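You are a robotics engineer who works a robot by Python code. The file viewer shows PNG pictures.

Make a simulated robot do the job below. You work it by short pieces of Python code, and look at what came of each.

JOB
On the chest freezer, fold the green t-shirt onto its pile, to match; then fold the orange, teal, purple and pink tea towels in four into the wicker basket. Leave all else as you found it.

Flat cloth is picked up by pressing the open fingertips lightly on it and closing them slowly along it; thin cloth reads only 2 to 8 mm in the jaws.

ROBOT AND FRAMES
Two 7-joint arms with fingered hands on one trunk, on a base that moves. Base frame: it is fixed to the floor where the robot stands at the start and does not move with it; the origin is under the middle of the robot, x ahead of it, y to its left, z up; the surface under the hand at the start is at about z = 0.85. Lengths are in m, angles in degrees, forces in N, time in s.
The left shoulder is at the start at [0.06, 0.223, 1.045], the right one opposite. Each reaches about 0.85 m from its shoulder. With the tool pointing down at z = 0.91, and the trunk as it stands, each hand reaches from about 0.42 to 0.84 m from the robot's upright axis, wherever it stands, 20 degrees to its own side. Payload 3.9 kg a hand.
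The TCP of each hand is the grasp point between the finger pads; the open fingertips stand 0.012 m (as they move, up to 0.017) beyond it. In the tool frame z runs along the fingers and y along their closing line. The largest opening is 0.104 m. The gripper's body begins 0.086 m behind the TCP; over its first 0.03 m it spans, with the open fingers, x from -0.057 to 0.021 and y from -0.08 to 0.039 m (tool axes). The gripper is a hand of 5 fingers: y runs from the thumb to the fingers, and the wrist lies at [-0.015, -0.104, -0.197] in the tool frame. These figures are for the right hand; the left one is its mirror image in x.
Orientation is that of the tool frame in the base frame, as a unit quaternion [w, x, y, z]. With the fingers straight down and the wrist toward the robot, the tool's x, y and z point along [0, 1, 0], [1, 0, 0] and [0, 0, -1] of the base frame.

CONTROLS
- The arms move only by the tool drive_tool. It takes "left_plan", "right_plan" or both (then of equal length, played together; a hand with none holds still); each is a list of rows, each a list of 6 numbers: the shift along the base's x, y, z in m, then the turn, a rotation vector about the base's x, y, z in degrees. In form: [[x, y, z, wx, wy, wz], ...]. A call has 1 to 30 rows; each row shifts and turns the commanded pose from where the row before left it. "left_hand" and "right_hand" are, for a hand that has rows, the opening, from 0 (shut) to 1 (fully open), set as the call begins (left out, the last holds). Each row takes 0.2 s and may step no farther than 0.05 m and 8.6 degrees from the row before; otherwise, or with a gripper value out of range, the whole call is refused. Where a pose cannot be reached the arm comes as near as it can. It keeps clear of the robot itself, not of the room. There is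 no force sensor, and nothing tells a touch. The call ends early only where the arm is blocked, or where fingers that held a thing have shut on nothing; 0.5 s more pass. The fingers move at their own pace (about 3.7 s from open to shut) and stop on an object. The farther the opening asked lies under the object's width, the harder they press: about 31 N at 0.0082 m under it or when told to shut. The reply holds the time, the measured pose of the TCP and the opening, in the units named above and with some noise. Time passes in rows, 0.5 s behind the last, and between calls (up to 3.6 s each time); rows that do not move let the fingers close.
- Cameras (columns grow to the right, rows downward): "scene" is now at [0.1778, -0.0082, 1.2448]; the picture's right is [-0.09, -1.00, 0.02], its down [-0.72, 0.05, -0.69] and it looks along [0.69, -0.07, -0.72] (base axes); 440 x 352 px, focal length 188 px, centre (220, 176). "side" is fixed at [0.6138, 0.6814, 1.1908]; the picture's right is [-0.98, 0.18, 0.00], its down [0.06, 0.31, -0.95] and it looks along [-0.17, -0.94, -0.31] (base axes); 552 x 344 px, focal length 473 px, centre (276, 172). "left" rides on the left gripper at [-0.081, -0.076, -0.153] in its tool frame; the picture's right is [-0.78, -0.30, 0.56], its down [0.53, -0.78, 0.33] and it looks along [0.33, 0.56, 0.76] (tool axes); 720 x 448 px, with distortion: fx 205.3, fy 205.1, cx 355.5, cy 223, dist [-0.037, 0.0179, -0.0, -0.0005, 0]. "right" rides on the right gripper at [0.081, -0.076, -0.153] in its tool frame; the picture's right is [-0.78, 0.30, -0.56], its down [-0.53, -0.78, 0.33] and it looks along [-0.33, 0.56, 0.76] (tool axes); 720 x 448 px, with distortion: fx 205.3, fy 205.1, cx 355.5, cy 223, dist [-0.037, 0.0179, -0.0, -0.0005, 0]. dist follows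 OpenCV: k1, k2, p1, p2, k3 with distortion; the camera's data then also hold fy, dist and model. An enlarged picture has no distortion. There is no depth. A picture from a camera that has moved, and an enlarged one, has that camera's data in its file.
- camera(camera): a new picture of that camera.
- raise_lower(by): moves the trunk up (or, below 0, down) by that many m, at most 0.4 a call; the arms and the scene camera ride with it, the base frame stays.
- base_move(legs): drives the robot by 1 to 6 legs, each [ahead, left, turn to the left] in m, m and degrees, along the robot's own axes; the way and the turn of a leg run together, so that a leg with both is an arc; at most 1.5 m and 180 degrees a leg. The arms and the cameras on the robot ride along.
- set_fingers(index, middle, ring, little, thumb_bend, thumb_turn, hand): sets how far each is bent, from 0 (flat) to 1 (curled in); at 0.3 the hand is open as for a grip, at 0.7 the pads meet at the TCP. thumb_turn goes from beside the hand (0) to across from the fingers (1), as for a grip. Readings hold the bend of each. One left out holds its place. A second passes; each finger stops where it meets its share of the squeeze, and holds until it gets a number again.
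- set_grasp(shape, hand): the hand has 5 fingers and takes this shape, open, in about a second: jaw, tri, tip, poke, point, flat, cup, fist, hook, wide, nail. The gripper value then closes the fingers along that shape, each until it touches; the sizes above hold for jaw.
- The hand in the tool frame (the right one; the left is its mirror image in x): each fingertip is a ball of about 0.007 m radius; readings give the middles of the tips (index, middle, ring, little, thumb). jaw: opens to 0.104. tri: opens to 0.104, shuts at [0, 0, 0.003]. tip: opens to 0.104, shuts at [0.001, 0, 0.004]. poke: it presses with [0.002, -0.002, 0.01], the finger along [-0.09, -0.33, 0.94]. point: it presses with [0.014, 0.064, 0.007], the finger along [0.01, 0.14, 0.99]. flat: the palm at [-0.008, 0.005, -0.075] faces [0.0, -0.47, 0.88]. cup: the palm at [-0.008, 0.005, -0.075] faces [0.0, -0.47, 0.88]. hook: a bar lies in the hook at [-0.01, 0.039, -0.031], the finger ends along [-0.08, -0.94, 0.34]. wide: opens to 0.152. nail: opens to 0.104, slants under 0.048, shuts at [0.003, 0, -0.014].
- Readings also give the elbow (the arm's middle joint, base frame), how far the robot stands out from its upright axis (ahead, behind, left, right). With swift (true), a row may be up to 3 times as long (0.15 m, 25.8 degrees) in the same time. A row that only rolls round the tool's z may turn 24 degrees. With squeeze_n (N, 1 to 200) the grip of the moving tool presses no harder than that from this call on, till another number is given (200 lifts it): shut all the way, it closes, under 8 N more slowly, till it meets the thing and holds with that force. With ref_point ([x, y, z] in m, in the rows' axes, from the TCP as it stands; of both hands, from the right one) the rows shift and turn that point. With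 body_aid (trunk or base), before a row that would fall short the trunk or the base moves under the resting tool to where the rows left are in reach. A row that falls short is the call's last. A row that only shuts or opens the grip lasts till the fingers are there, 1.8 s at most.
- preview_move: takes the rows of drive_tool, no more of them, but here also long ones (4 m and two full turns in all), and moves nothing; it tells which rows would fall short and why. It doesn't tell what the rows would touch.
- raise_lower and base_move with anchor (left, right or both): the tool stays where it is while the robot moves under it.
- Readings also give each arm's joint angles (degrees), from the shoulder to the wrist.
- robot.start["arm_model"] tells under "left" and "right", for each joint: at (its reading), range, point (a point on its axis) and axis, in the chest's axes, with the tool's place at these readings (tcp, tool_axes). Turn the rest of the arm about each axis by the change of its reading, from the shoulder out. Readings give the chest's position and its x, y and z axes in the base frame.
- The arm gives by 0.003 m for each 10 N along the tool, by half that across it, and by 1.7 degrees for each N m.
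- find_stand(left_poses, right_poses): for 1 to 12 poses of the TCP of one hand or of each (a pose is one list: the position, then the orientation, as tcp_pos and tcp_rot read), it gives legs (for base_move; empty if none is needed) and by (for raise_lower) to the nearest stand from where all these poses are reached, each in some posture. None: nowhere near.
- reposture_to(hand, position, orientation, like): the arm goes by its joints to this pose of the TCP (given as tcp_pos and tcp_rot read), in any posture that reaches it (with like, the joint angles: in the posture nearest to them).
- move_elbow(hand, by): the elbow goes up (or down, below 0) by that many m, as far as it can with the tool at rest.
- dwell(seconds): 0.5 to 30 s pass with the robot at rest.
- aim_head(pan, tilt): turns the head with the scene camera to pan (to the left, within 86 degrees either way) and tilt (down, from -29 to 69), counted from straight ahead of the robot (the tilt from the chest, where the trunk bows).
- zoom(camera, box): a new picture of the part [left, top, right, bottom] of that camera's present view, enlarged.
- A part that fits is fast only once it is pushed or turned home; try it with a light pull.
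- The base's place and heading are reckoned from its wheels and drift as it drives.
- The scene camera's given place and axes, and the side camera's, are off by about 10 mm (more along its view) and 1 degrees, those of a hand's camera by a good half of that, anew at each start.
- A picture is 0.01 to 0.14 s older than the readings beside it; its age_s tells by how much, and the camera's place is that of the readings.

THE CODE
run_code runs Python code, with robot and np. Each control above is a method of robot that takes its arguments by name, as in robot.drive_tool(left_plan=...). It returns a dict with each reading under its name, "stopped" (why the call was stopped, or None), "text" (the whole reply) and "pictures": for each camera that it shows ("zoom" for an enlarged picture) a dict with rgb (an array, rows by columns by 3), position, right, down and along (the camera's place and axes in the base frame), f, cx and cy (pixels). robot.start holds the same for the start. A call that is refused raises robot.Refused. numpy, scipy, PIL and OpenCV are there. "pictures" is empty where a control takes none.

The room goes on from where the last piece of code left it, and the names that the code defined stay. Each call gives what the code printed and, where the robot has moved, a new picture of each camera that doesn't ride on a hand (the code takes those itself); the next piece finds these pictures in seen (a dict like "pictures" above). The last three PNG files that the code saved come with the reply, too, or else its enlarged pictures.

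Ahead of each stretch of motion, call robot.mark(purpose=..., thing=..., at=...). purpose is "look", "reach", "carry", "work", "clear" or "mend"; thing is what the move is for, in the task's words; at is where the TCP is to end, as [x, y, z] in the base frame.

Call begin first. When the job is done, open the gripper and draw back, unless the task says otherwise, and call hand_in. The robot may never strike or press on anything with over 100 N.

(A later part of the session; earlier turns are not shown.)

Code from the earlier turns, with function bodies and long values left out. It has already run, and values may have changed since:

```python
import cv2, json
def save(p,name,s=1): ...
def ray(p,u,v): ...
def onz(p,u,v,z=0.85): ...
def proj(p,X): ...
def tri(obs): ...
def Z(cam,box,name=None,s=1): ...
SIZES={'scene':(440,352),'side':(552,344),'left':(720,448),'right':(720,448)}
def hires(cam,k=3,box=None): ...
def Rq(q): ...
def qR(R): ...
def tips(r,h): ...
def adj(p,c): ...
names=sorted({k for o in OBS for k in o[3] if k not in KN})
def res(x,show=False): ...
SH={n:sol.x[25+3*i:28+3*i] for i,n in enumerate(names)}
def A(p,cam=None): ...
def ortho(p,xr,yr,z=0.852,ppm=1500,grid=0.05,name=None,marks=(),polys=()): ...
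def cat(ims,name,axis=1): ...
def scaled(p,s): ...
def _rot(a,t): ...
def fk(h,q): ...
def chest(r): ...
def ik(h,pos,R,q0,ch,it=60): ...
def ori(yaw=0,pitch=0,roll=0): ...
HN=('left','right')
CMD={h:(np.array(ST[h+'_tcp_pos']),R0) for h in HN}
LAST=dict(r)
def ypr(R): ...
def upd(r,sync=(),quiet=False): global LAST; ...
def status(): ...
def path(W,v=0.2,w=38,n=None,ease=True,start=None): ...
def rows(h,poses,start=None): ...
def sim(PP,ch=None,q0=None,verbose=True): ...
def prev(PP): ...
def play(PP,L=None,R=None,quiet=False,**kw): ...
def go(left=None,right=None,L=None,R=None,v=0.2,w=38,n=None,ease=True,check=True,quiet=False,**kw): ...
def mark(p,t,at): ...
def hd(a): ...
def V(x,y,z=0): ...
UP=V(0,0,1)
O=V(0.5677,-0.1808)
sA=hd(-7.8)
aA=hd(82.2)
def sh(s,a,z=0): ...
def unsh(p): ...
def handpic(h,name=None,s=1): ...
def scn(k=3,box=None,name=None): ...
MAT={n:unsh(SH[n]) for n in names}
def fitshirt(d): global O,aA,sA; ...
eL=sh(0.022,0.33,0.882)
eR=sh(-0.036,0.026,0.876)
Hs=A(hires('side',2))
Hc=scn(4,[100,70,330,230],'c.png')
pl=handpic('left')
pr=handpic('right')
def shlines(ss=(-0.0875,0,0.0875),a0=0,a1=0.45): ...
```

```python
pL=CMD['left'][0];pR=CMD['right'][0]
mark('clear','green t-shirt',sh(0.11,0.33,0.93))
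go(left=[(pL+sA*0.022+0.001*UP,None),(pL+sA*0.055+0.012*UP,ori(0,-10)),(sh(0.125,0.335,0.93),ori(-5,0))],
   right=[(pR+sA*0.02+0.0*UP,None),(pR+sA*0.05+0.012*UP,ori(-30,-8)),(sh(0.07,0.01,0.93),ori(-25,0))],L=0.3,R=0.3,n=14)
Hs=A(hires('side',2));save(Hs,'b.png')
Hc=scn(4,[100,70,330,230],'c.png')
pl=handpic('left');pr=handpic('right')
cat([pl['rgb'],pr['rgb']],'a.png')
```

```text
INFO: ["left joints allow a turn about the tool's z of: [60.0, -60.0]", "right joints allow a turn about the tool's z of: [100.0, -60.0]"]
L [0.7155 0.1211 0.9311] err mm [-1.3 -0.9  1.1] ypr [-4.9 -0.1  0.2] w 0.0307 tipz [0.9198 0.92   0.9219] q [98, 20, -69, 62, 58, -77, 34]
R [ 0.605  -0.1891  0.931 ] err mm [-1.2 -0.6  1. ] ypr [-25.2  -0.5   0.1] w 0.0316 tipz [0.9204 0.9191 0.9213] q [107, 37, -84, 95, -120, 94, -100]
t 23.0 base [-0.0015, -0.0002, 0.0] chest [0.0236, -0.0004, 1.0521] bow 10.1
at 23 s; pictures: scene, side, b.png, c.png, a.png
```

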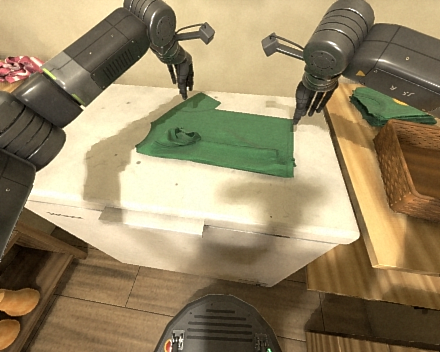

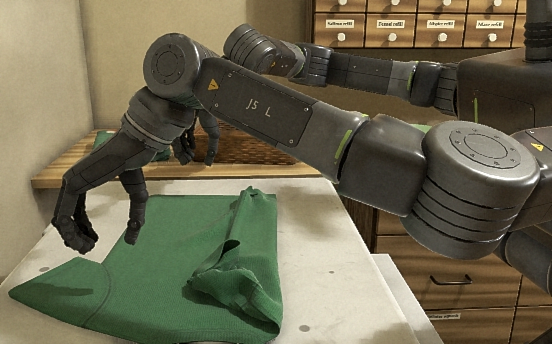

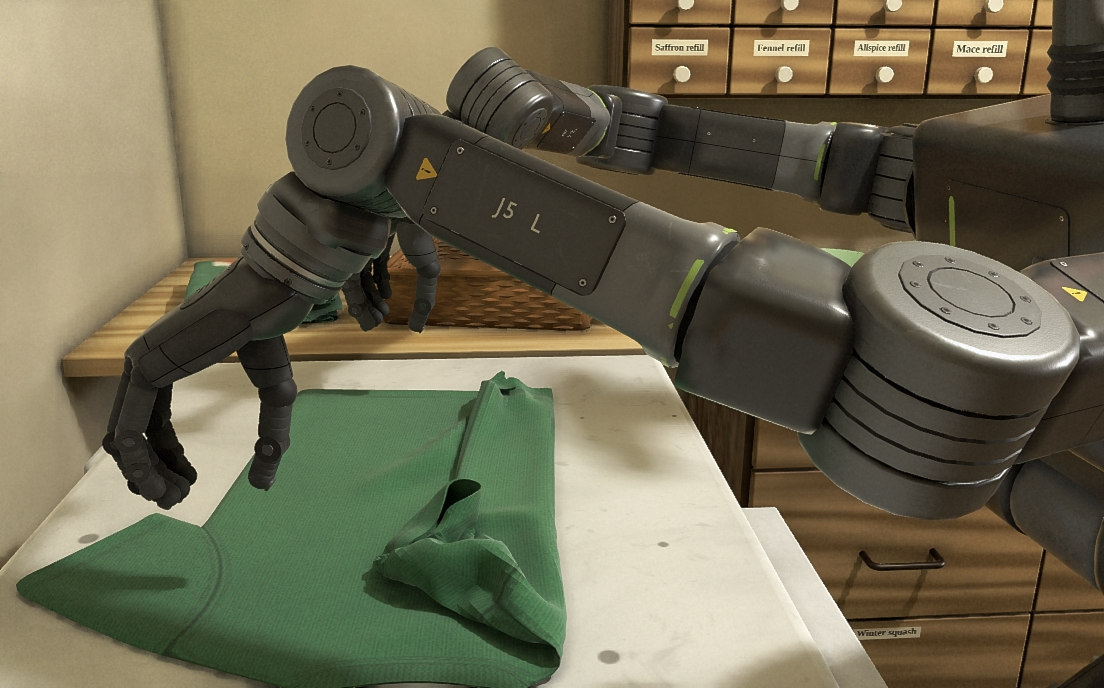

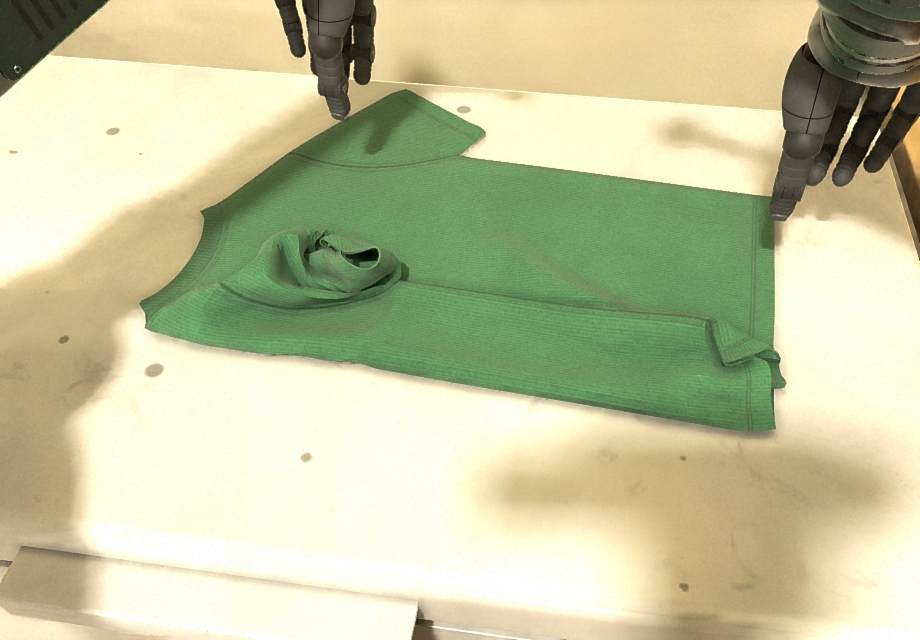

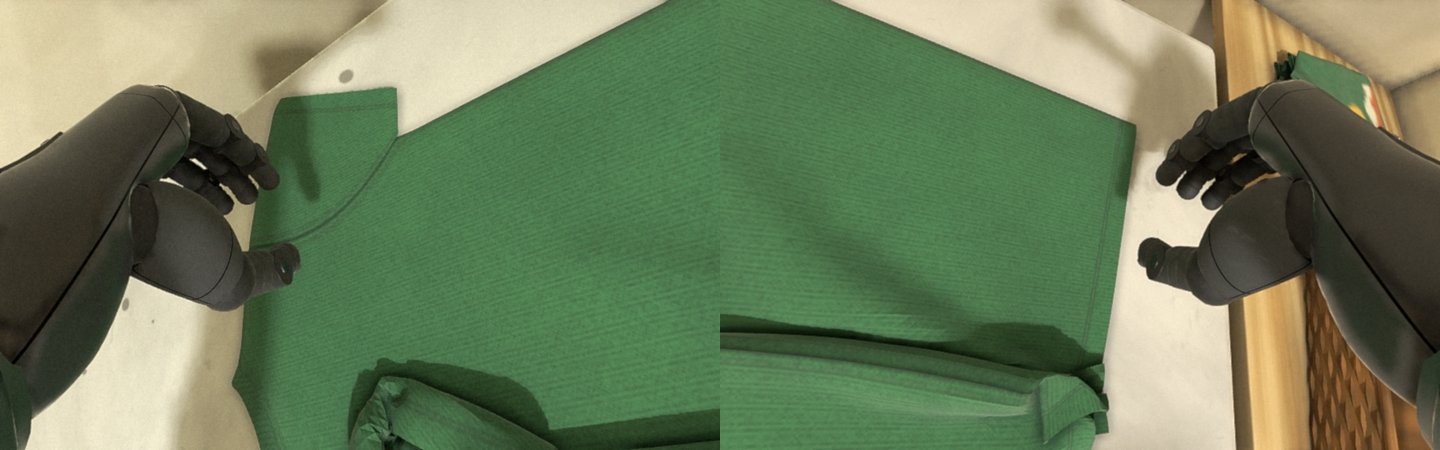

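```python
def ZZ(cam,X,half,name=None,s=1,ret=True):
    """zoom on a world point"""
    base=A(robot.camera(camera=cam)['pictures'][cam],cam)
    u,v=proj(base,X);d=np.linalg.norm(np.array(X)-base['position'])
    W,H=SIZES[cam];hh=max(half*base['f']/((np.array(X)-base['position'])@base['along']),H/12);hw=hh*W/H
    hh=min(hh,H/2);hw=min(hw,W/2)
    u=np.clip(u,hw,W-hw);v=np.clip(v,hh,H-hh)
    p=A(Z(cam,[u-hw,v-hh,u+hw,v+hh]),cam);p['cam']=cam
    if s!=1:p=scaled(p,s)
    if name: save(p,name)
    return p
X=sh(-0.01,0.33,0.87)
p1=ZZ('scene',X,0.07,'a.png',2.2);p2=ZZ('side',X,0.05,'b.png',2);p3=ZZ('left',X,0.06,'c.png',1.5)
```

```text
at 23 s; pictures: a.png, b.png, c.png
```

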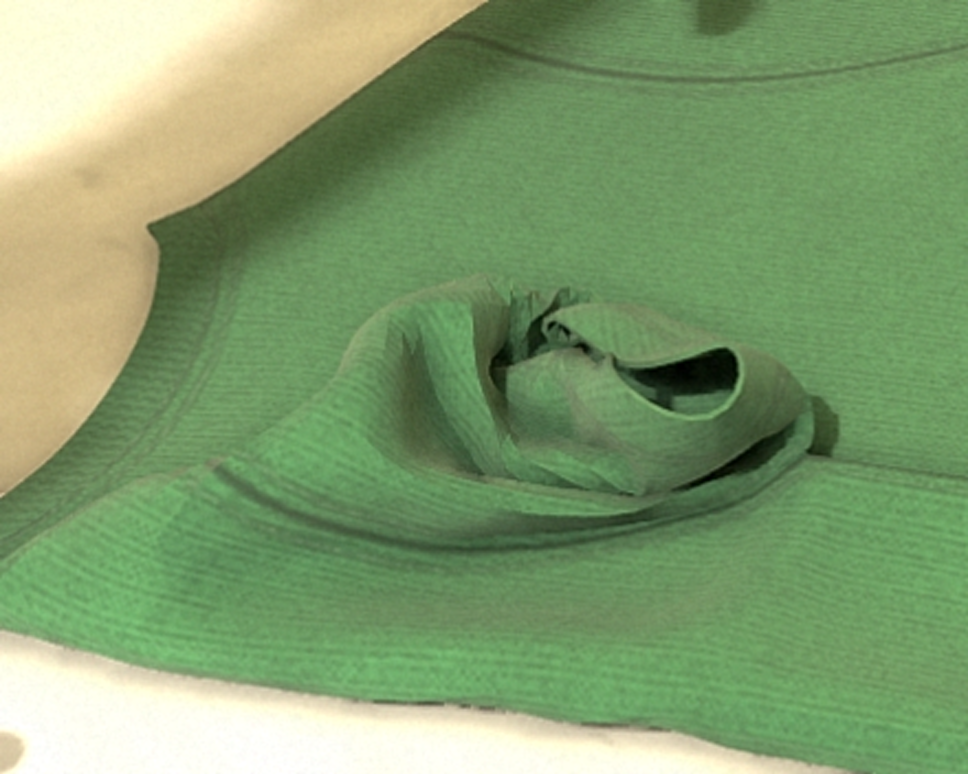

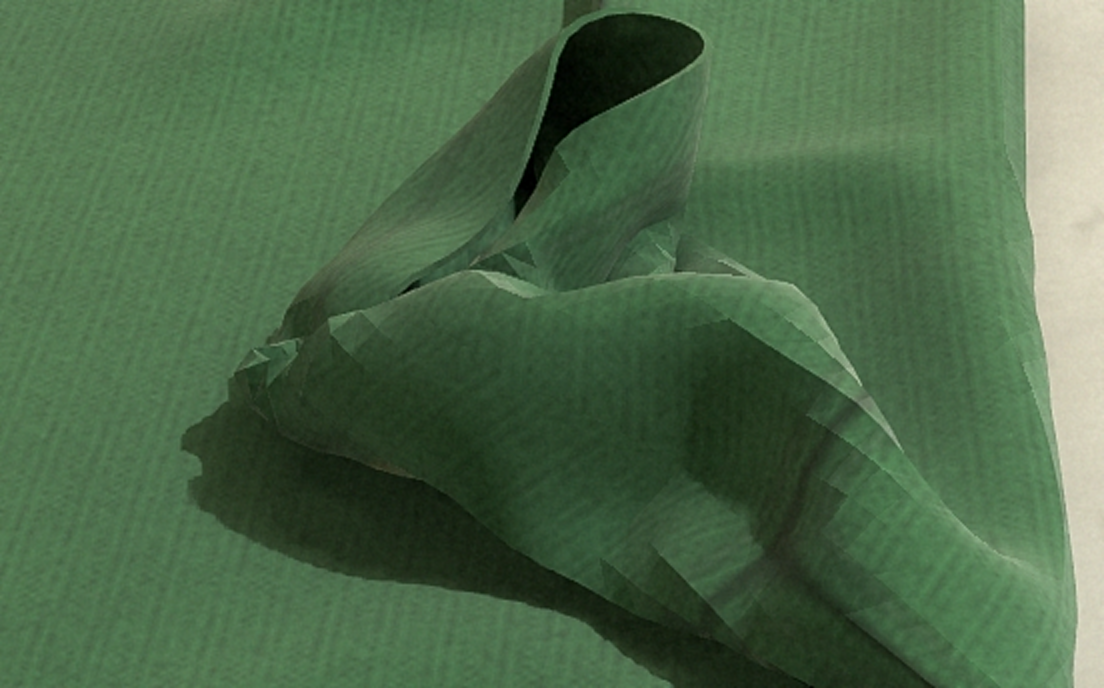

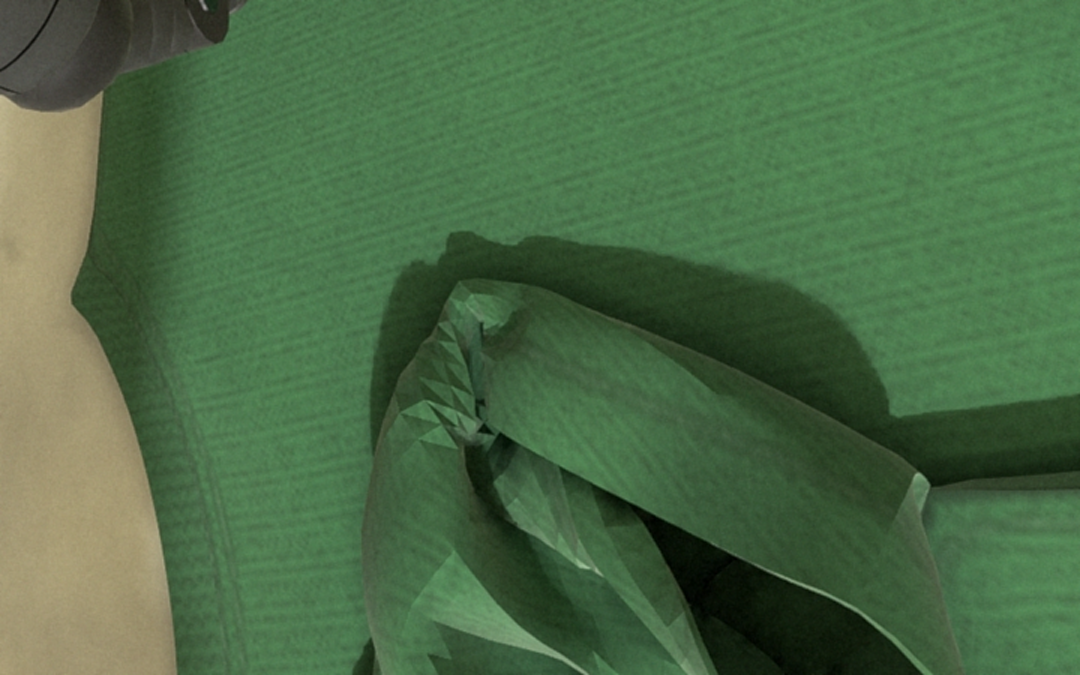

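```python
print('cuff corner',tri([(p1,741,350),(p3,922,478),(p2,562,38)]))
for k,(uv,z) in dict(tangle=((560,320),.872),tipq=((640,490),.868),seam=((440,547),.858),seamL=((220,465),.86),pit=((810,450),.856)).items(): print(k,unsh(onz(p1,*uv,z)))
X=sh(-0.03,0.03,0.86)
p4=ZZ('scene',X,0.05,'a.png',2);p5=ZZ('right',X,0.05,'b.png',1.3)
_=ortho(p1,(0.48,0.68),(0.03,0.28),0.865,4000,0.02,'c.png',polys=shlines())
```

```text
cuff corner (array([0.58  , 0.0768, 0.8866]), [[31.7, -0.0], [-12.8, 57.7], [-22.5, 10.0]])
tangle [0.0143 0.3216]
tipq [-0.0294  0.2894]
seam [-0.0449  0.3299]
seamL [-0.0331  0.3843]
pit [0.0023 0.2627]
at 23 s; pictures: a.png, b.png, c.png
```

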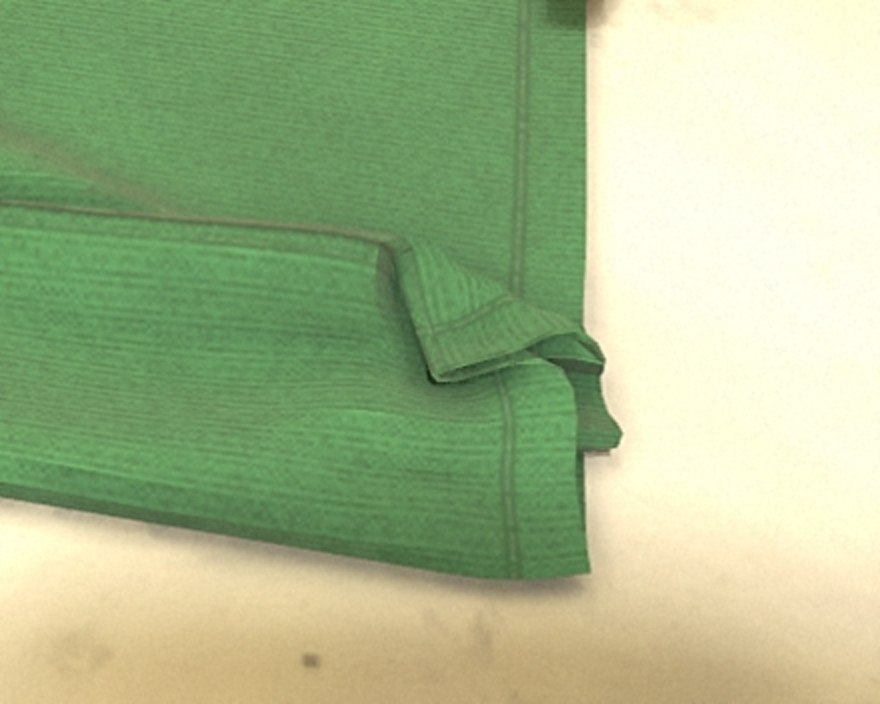

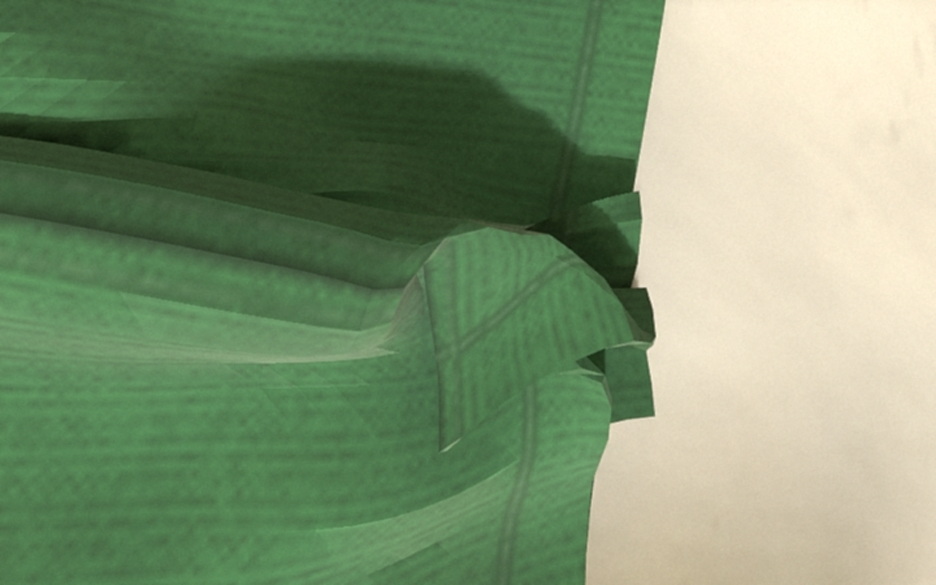

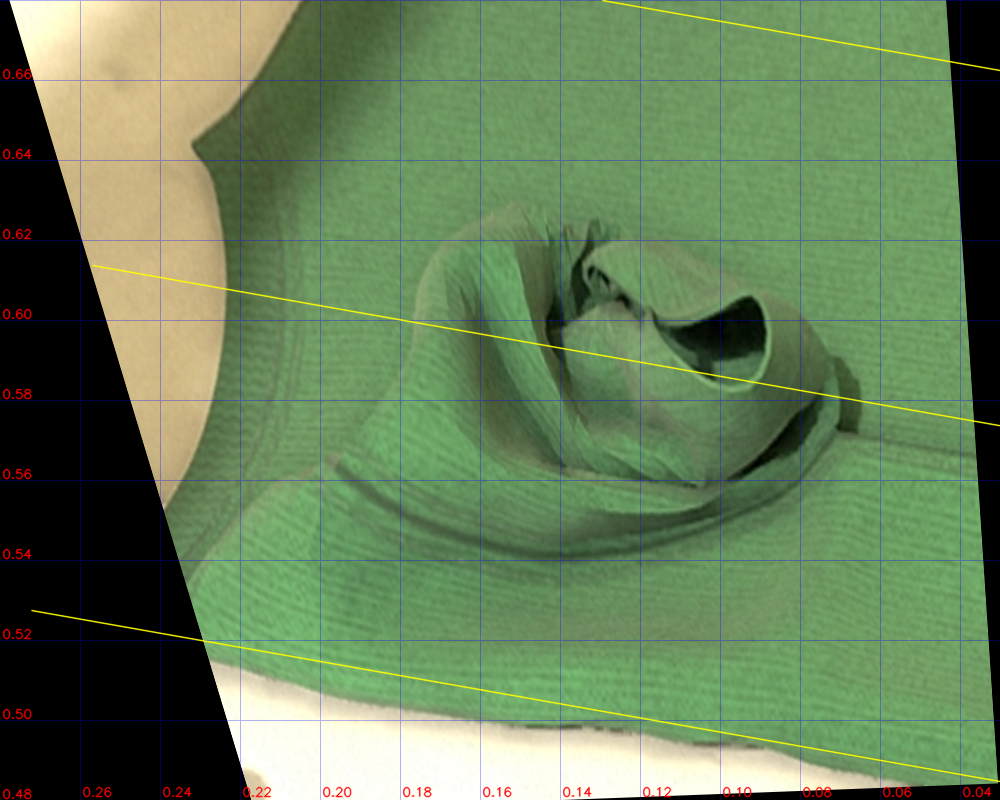

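```python
th=-10.0
def tcp_from_thumb(Pb,R,w):
    """Pb: lowest point of the thumb tip"""
    return Pb+0.007*UP-R.apply([0,-(w/2+0.0075),0.0025])
Pth=sh(-0.069,0.313,0.853)
w0=0.009
p0=tcp_from_thumb(Pth,ori(th,6),w0)
mark('mend','green t-shirt',p0)
go(left=[(sh(0.0,0.32,0.925),ori(th,3)),(p0+0.035*UP,ori(th,6)),(p0,ori(th,6))],L=w0/0.104,v=0.15)
pl=handpic('left','a.png',1.3);p2=ZZ('side',sh(-0.01,0.33,0.87),0.07,'b.png',1.6)
print(np.array(LAST['left_fingertips']))
```

```text
INFO: ["left joints allow a turn about the tool's z of: [210.0, -120.0]"]
L [0.5319 0.1322 0.8663] err mm [-1.5  0.2  2.6] ypr [-9.8  6.   0. ] w 0.0078 tipz [0.856  0.8564 0.855 ] q [86, 45, -71, 119, 48, -81, 61]
R [ 0.6049 -0.1883  0.9319] err mm [-1.3  0.2  1.9] ypr [-25.2  -0.4   0.1] w 0.0316 tipz [0.9214 0.92   0.9221] q [107, 37, -84, 95, -120, 94, -100]
t 25.2 base [-0.0015, -0.0002, 0.0] chest [0.0228, 0.0001, 1.0506] bow 10.2
[[-0.0066  0.0111  0.0045]
 [ 0.0113  0.0117  0.0042]
 [ 0.0275  0.0128  0.    ]
 [ 0.0426  0.0141 -0.0119]
 [-0.0004 -0.0118  0.0031]]
at 25 s; pictures: scene, side, a.png, b.png
```

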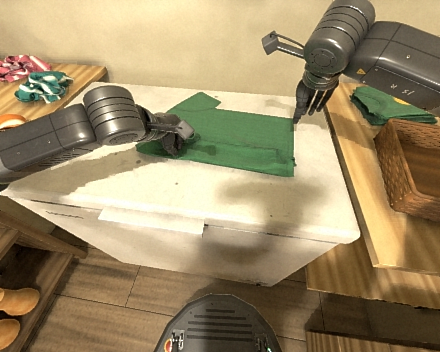

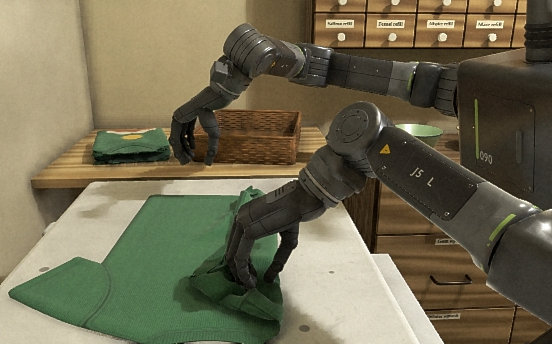

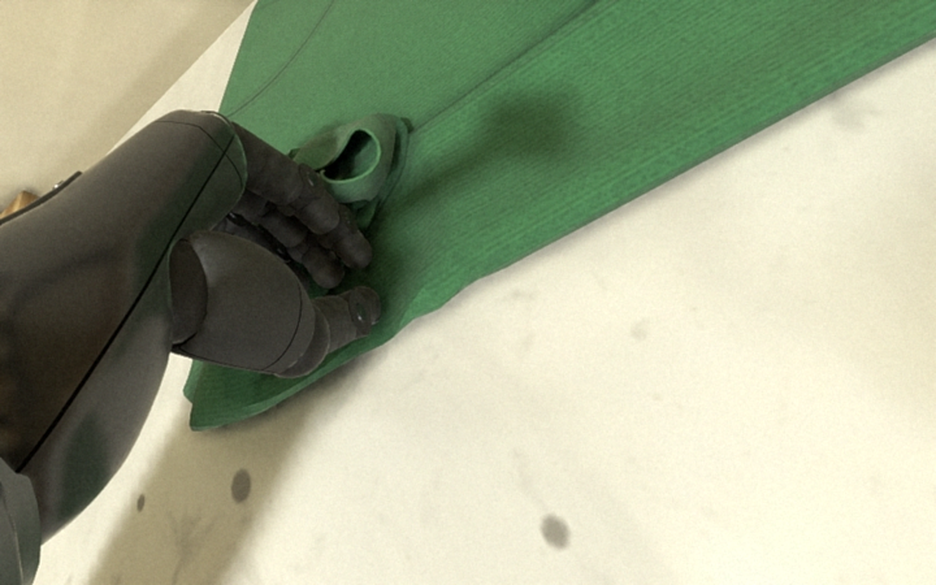

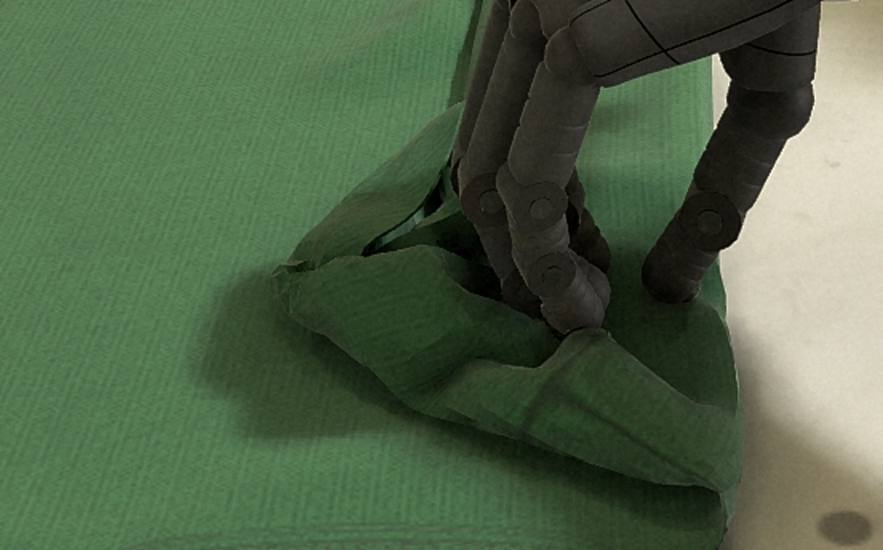

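```python
ws=np.linspace(w0,0.104,18)[1:]
PP={'left':[]}
for w_ in ws:
    sp=w_+0.015;pit=np.degrees(np.arctan((0.0045+0.002*min(1,(w_-w0)/0.05)+0.0017)/sp));pit=min(pit,9)
    R_=ori(th,pit);PP['left'].append((tcp_from_thumb(Pth,R_,w_),R_))
mark('mend','green t-shirt',PP['left'][-1][0])
play(PP,L=1.0)
pl=handpic('left','a.png',1.3);p2=ZZ('side',sh(0.01,0.33,0.87),0.07,'b.png',1.6)
```

```text
INFO: ["left joints allow a turn about the tool's z of: [190.0, -140.0]"]
L [0.5796 0.1229 0.8675] err mm [-0.6 -0.9  0.9] ypr [-9.9  3.9 -0.1] w 0.0983 tipz [0.8616 0.8602 0.855 ] q [87, 40, -71, 106, 50, -78, 54]
R [ 0.6054 -0.1885  0.9315] err mm [-0.8  0.   1.5] ypr [-25.2  -0.5   0.1] w 0.0316 tipz [0.9209 0.9196 0.9218] q [107, 37, -84, 95, -120, 94, -100]
t 29.4 base [-0.0015, -0.0002, 0.0] chest [0.0229, -0.0001, 1.0523] bow 10.1
at 29 s; pictures: scene, side, a.png, b.png
```

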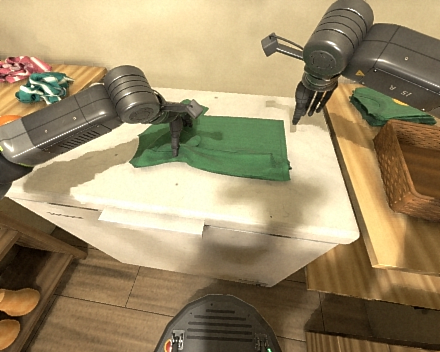

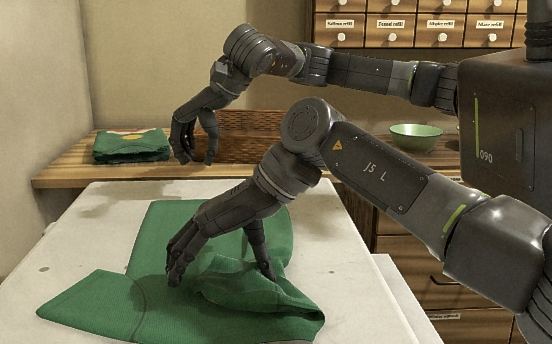

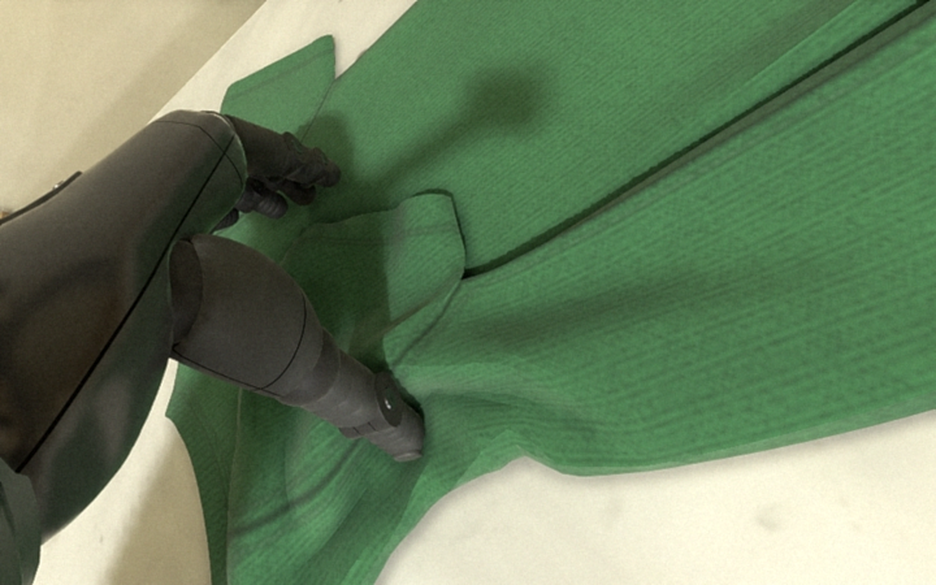

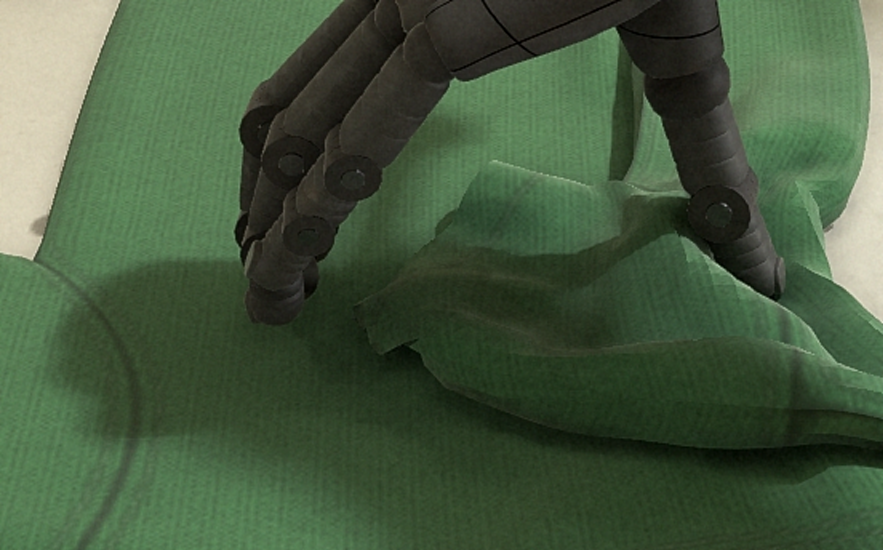

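```python
Hs=A(hires('side',2));save(Hs,'b.png')
Hc=scn(4,[100,70,330,230])
_=ortho(Hc,(0.38,0.88),(-0.27,0.33),0.855,1700,0.05,'a.png',polys=shlines(),marks=tips(LAST,'left'))
print(np.array(LAST['left_fingertips']),LAST['left_bend'])
```

```text
[[-0.0057  0.0581  0.0029]
 [ 0.0105  0.059   0.0043]
 [ 0.0288  0.0597 -0.001 ]
 [ 0.044   0.0578 -0.0193]
 [ 0.0002 -0.0609  0.0013]] [0.31, 0.3, 0.3, 0.3, 0.16, 0.97]
at 29 s; pictures: b.png, a.png
```

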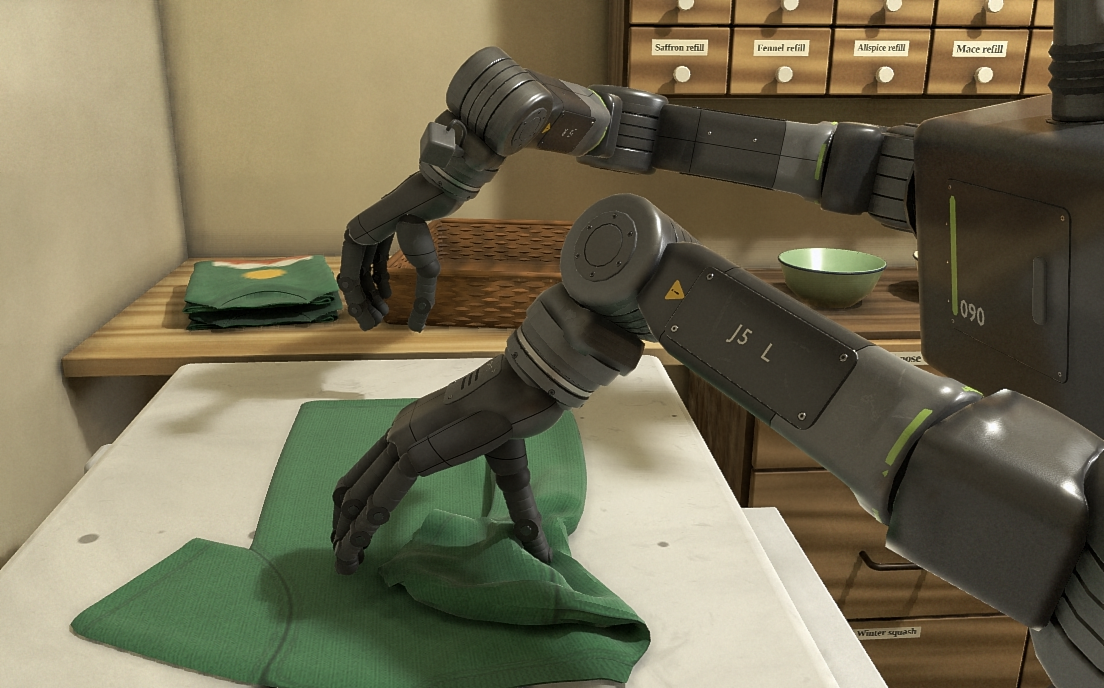

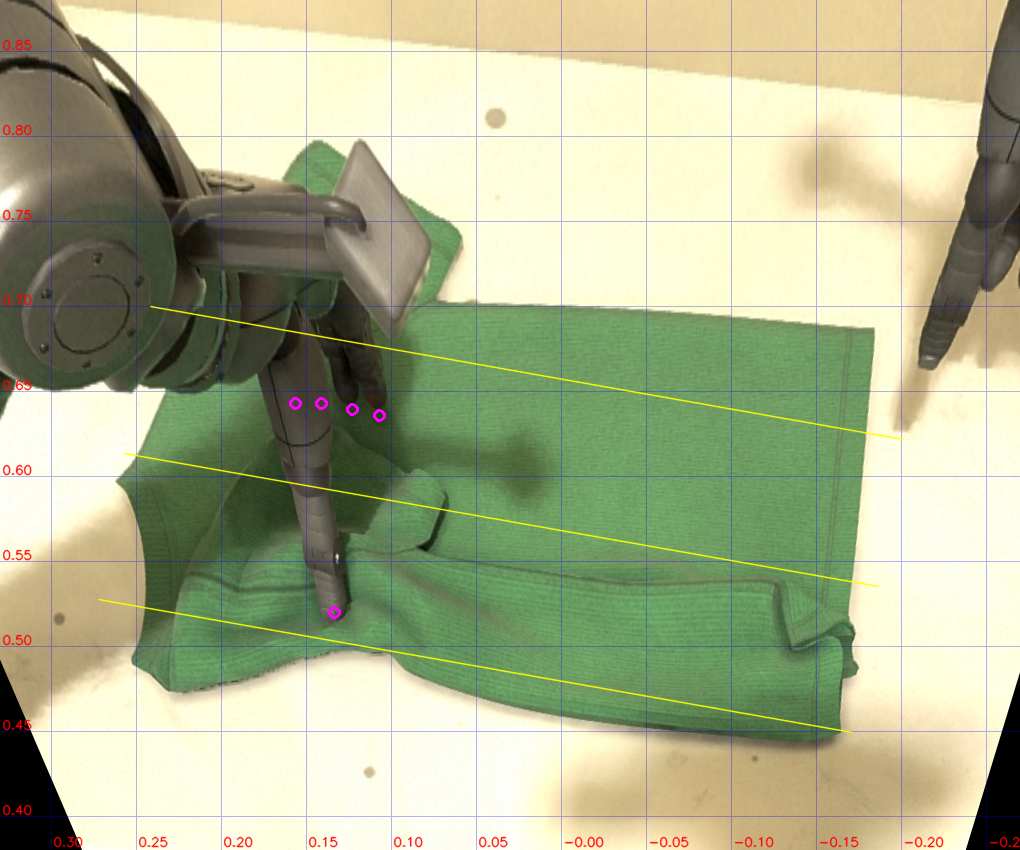

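```python
R1=ori(th,15);Pt=tips(LAST,'left')[4]*[1,1,0]+0.853*UP
def tcp_t(Pb,R): return Pb+0.007*UP-R.apply([0,-0.060,0.002])
Pe=Pt+V(-0.042,0.004)
mark('mend','green t-shirt',tcp_t(Pe,R1))
go(left=[(tcp_t(Pt+V(-0.004,0),ori(th,12)),ori(th,12)),(tcp_t(Pe,R1),R1)],v=0.04,w=20,quiet=True)
mark('clear','green t-shirt',V(0.66,0.15,0.94))
go(left=[(tcp_t(Pe+0.04*UP,R1),R1),(V(0.66,0.15,0.94),ori(0,3))],v=0.18)
Hs=A(hires('side',2));save(Hs,'b.png')
Hc=scn(4,[100,70,330,230])
_=ortho(Hc,(0.38,0.88),(-0.27,0.33),0.855,1700,0.05,'a.png')
```

```text
INFO: ["left joints allow a turn about the tool's z of: [220.0, -100.0]"]
INFO: ["left joints allow a turn about the tool's z of: [100.0, -100.0]"]
L [0.6588 0.1483 0.9411] err mm [-1.2 -1.7  1.1] ypr [ 0.   2.8 -0.3] w 0.0966 tipz [0.934  0.9326 0.9297] q [97, 31, -68, 84, 55, -83, 48]
R [ 0.605  -0.1885  0.9316] err mm [-1.2  0.   1.6] ypr [-25.2  -0.5   0.1] w 0.0316 tipz [0.921  0.9197 0.9219] q [107, 37, -84, 95, -120, 94, -100]
t 34.0 base [-0.0015, -0.0002, 0.0] chest [0.0236, -0.0001, 1.0513] bow 10.2
at 36 s; pictures: scene, side, b.png, a.png
```

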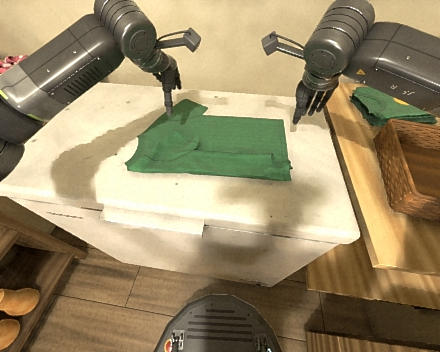

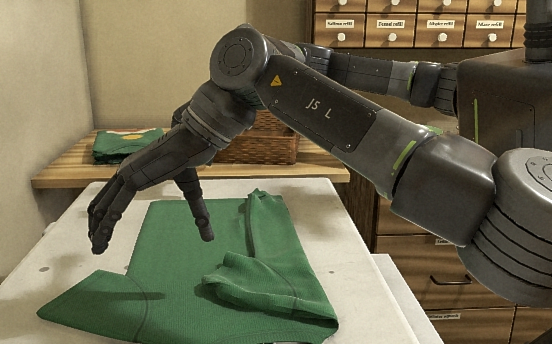

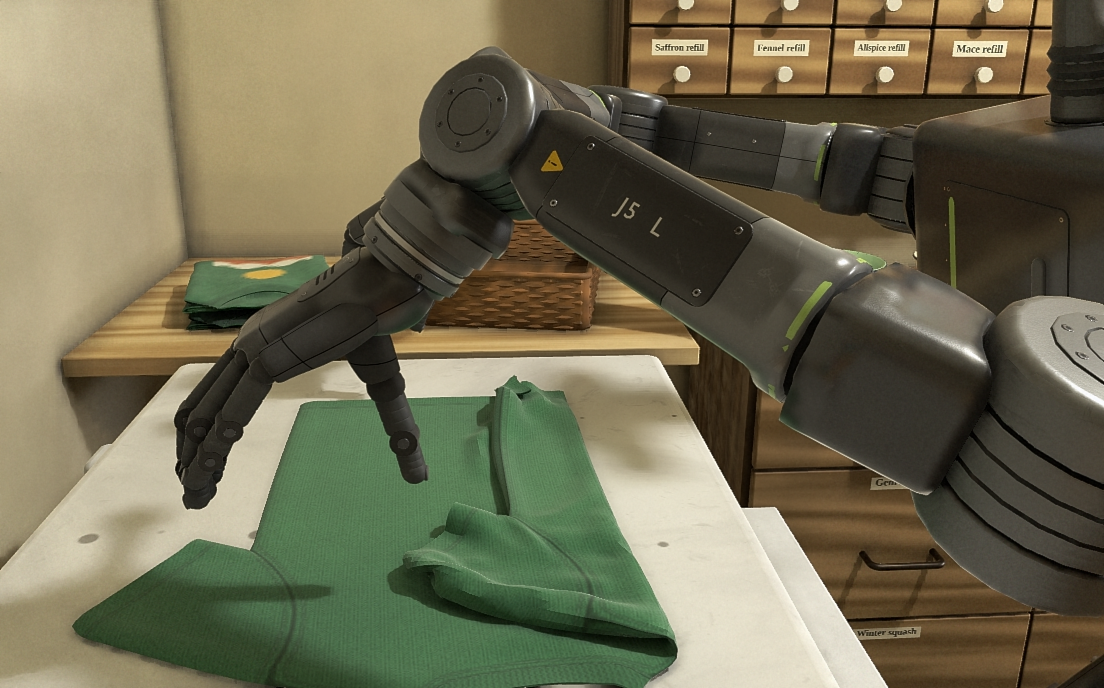

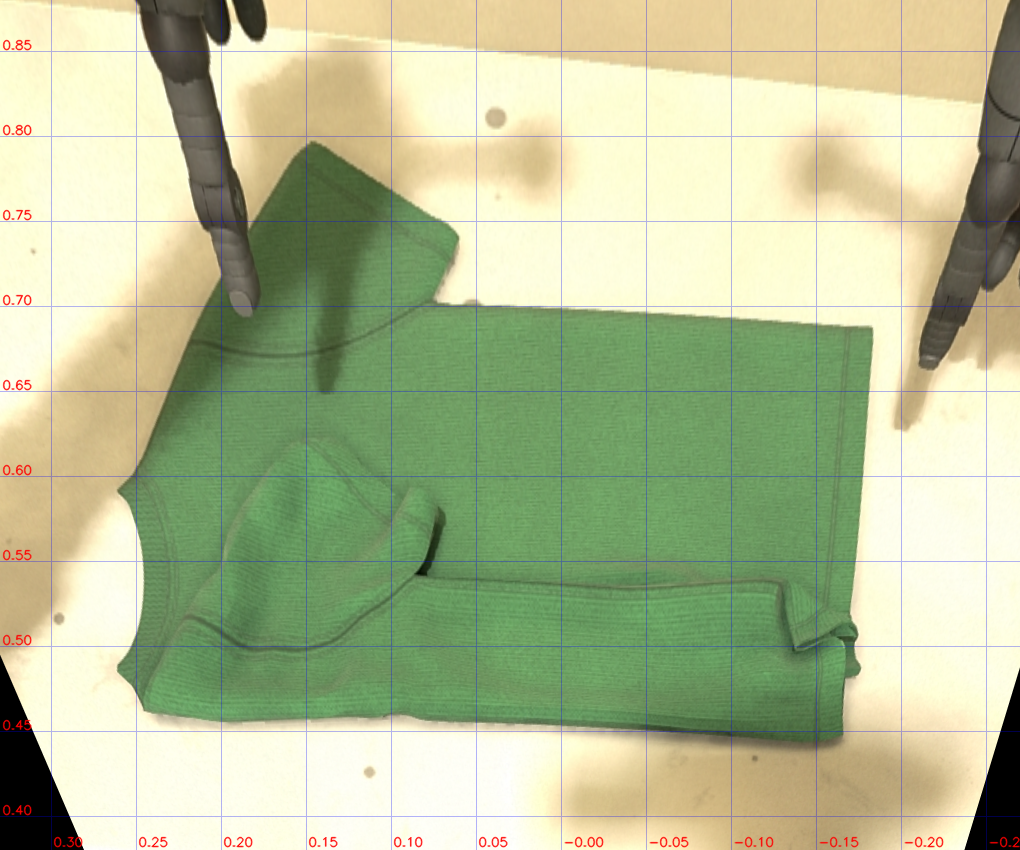

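```python
d={'hemF':onz(Hs,301,403,.852),'pitF':onz(Hs,251,551,.852),'cuffFl':onz(Hs,195,540,.853),'cuffFt':onz(Hs,72,626,.853)}
print(d)
th=fitshirt(d)
cF=d['cuffFt']*[1,1,0];hF=d['hemF']*[1,1,0]
gL=cF+V(-0.027,-0.004,0.875);gR=hF-sA*0.020+aA*0.02+0.875*UP
print(gL,gR)
mark('reach','green t-shirt',gL)
go(left=[(gL+V(-0.02,0,0.035),ori(-6,2)),(gL,ori(-8,2))],right=[(gR+V(-0.01,0,0.03),ori(-8,2)),(gR,ori(th,2))],L=0.2,R=0.2,n=12)
def handview(h,X=None,half=0.06,z=0.852,ppm=4500):
    p=handpic(h);t=tips(LAST,h);c=np.array(LAST[h+'_tcp_pos']) if X is None else X
    return ortho(p,(c[0]-half,c[0]+half-1e-9),(c[1]-half,c[1]+half-1e-9),z,ppm,0.02,marks=t[[0,1,2,4]])[:int(2*half*ppm)-2,:int(2*half*ppm)-2]
cat([handview('left'),handview('right')],'a.png')
pl=handpic('left');pr=handpic('right')
def drawtips(p,h):
    im=p['rgb'].copy()
    for t in tips(LAST,h)[[0,1,4]]:
        u,v=proj(p,t);cv2.circle(im,(int(u),int(v)),int(0.007*p['f']/((t-p['position'])@p['along'])),(255,0,255),1)
    return im
cat([drawtips(pl,'left'),drawtips(pr,'right')],'b.png')
```

```text
{'hemF': array([ 0.6938, -0.1853,  0.852 ]), 'pitF': array([0.7102, 0.0813, 0.852 ]), 'cuffFl': array([0.7492, 0.0617, 0.853 ]), 'cuffFt': array([0.8033, 0.1522, 0.853 ])}
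O [ 0.5302 -0.1747  0.    ] yaw -2.3542452593573224 res [('hemF', [-2.0, -3.0]), ('pitF', [-0.0, 1.0]), ('cuffFl', [2.0, -2.0]), ('cuffFt', [-1.0, 4.0])]
[0.7763 0.1482 0.875 ] [ 0.6747 -0.1645  0.875 ]
INFO: ["left joints allow a turn about the tool's z of: [20.0, -40.0]", "right joints allow a turn about the tool's z of: [90.0, -30.0]"]
L [0.776  0.1476 0.8761] err mm [-0.3 -0.6  1.1] ypr [-7.7  2.1  0.1] w 0.0203 tipz [0.8654 0.8662 0.8655] q [95, 13, -66, 40, 58, -63, 18]
R [ 0.6741 -0.1646  0.8764] err mm [-0.6 -0.1  1.4] ypr [-2.2  1.9 -0. ] w 0.0203 tipz [0.8655 0.8658 0.8658] q [100, 34, -86, 82, -122, 70, -125]
t 40.2 base [-0.0015, -0.0002, 0.0] chest [0.0243, -0.0003, 1.0512] bow 10.2
at 40 s; pictures: scene, side, a.png, b.png
```

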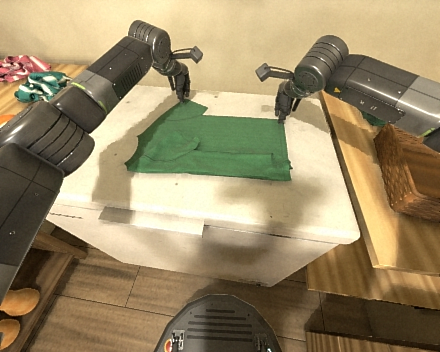

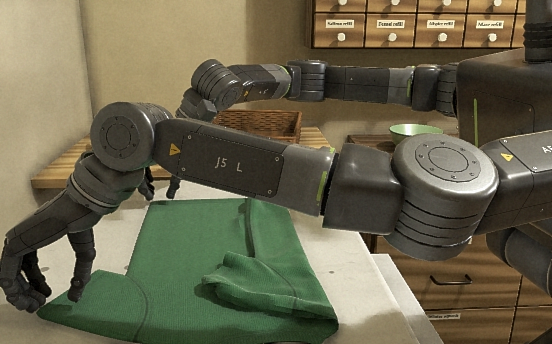

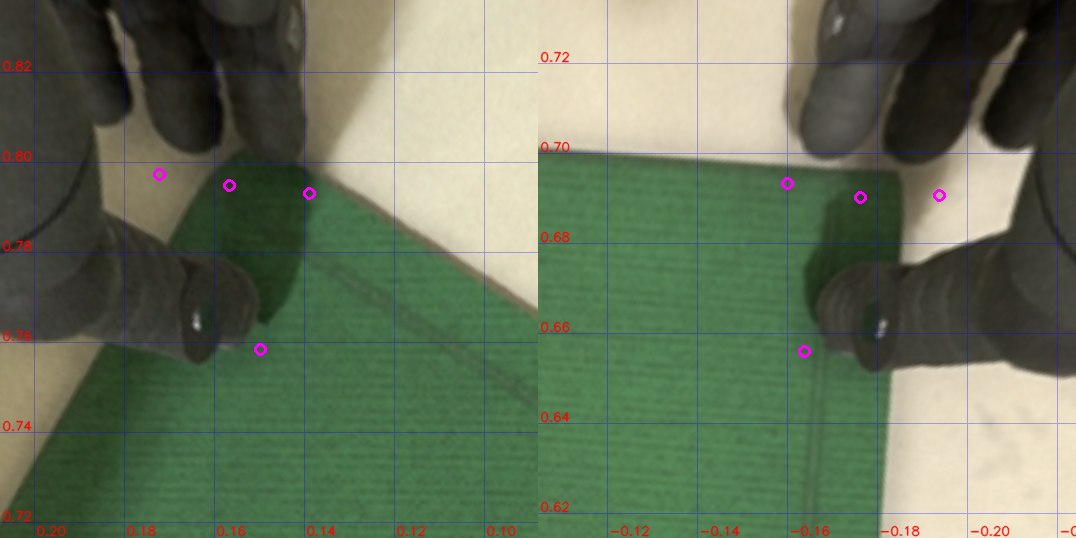

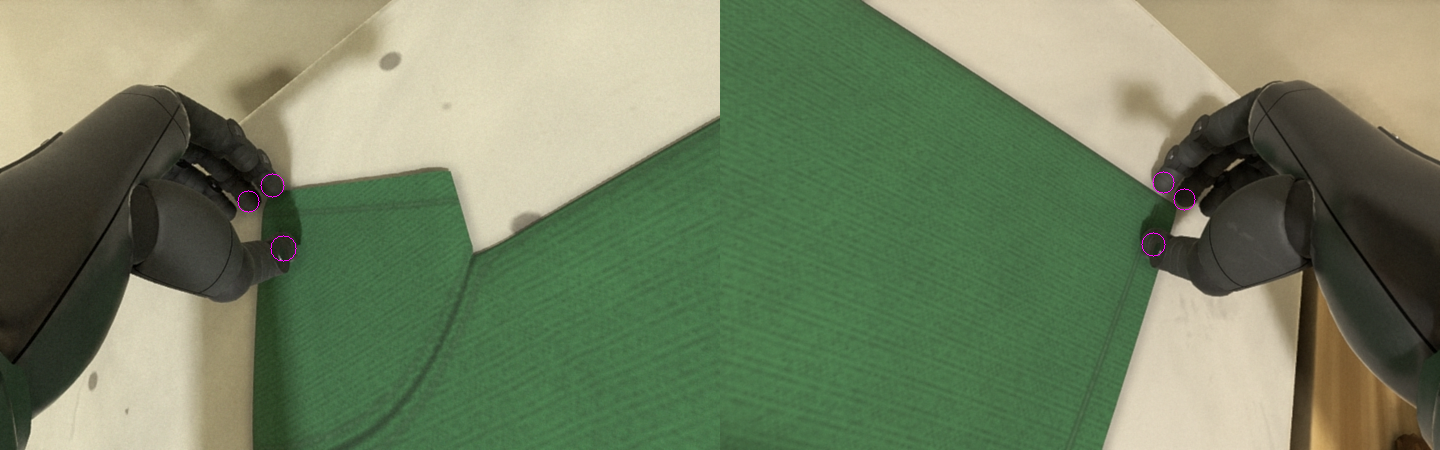

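```python
def pinch(G,w,squeeze=15,rows_=None,quiet=False):
    """G: {hand: shift while closing}"""
    n=rows_ or max(3,int(np.ceil(w/0.028/0.2)))
    PP=path({h:[(CMD[h][0]+G[h],None)] for h in G},n=n,ease=False)
    for h in G: PP[h]+=[PP[h][-1]]*2
    return play(PP,L=0 if 'left' in G else None,R=0 if 'right' in G else None,squeeze_n=squeeze,quiet=quiet)
gL=V(0.7775,0.147,0.8605);gR=V(0.6755,-0.164,0.8605)
go(left=[(gL,None)],right=[(gR,None)],n=3,check=False)
mark('work','green t-shirt',sh(0.10,0.335,0.99))
pinch({'left':-hd(-8)*0.011,'right':-sA*0.011},0.02)
for h in HN: print(np.array(LAST[h+'_fingertips'])[[0,1,4]])
pl=handpic('left');pr=handpic('right');cat([pl['rgb'],pr['rgb']],'a.png')
print(unsh(CMD['left'][0]),unsh(CMD['right'][0]))
go(left=[(sh(0.215,0.333,0.89),ori(-7,5)),(sh(0.17,0.334,0.95),ori(-5,14)),(sh(0.10,0.335,0.995),ori(-3,25))],
   right=[(sh(0.136,0.02,0.878),ori(th,5)),(sh(0.122,0.02,0.91),ori(th,14)),(sh(0.095,0.02,0.935),ori(th,25))],v=0.09)
Hs=A(hires('side',2));save(Hs,'b.png')
Hc=scn(4,[100,70,330,230],'c.png')
```

```text
INFO: ["left joints allow a turn about the tool's z of: [20.0, -40.0]", "right joints allow a turn about the tool's z of: [90.0, -30.0]"]
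L [0.7767 0.1465 0.8644] err mm [-0.8 -0.5  3.9] ypr [-7.8  2.1  0.1] w 0.0203 tipz [0.8537 0.8545 0.8538] q [94, 13, -66, 39, 58, -61, 18]
R [ 0.6743 -0.1644  0.8639] err mm [-1.2 -0.4  3.4] ypr [-2.2  2.  -0. ] w 0.0206 tipz [0.8531 0.8534 0.8533] q [99, 33, -86, 82, -123, 69, -124]
t 41.3 base [-0.0015, -0.0002, 0.0] chest [0.0231, -0.0004, 1.0514] bow 10.2
INFO: ["left joints allow a turn about the tool's z of: [30.0, -50.0]", "right joints allow a turn about the tool's z of: [100.0, -30.0]"]
L [0.766  0.1476 0.8645] err mm [-0.6 -0.9  4. ] ypr [-7.7  2.2  0.1] w 0.0 tipz [0.853  0.8532 0.8532] q [94, 16, -69, 46, 58, -62, 21]
R [ 0.6641 -0.1637  0.8645] err mm [-0.4 -0.2  4. ] ypr [-2.2  2.1  0. ] w 0.0 tipz [0.8533 0.8527 0.8528] q [99, 35, -86, 85, -123, 70, -123]
t 43.0 base [-0.0015, -0.0002, 0.0] chest [0.0231, -0.0002, 1.0514] bow 10.2
[[-0.0075  0.0043  0.0047]
 [ 0.0111  0.0028  0.0044]
 [ 0.0006 -0.0071  0.004 ]]
[[ 0.006   0.0026  0.0043]
 [-0.0109  0.0028  0.0049]
 [ 0.0006 -0.0065  0.0045]]
[0.2229 0.3327] [0.1337 0.0166]
INFO: ["left joints allow a turn about the tool's z of: [190.0, -130.0]", "right joints allow a turn about the tool's z of: [300.0, -50.0]"]
L [0.6436 0.1552 0.9956] err mm [-0.3 -0.7  0.6] ypr [-2.7 24.9  0. ] w 0.0 tipz [0.9861 0.9861 0.9841] q [94, 41, -66, 105, 38, -76, 57]
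R [ 0.6255 -0.1592  0.9363] err mm [-0.4 -0.6  1.3] ypr [-2.3 24.7  0. ] w 0.0 tipz [0.9273 0.926  0.9283] q [101, 44, -86, 111, -147, 74, -104]
t 47.3 base [-0.0015, -0.0002, 0.0] chest [0.0231, -0.0, 1.0517] bow 10.1
at 47 s; pictures: scene, side, a.png, b.png, c.png
```

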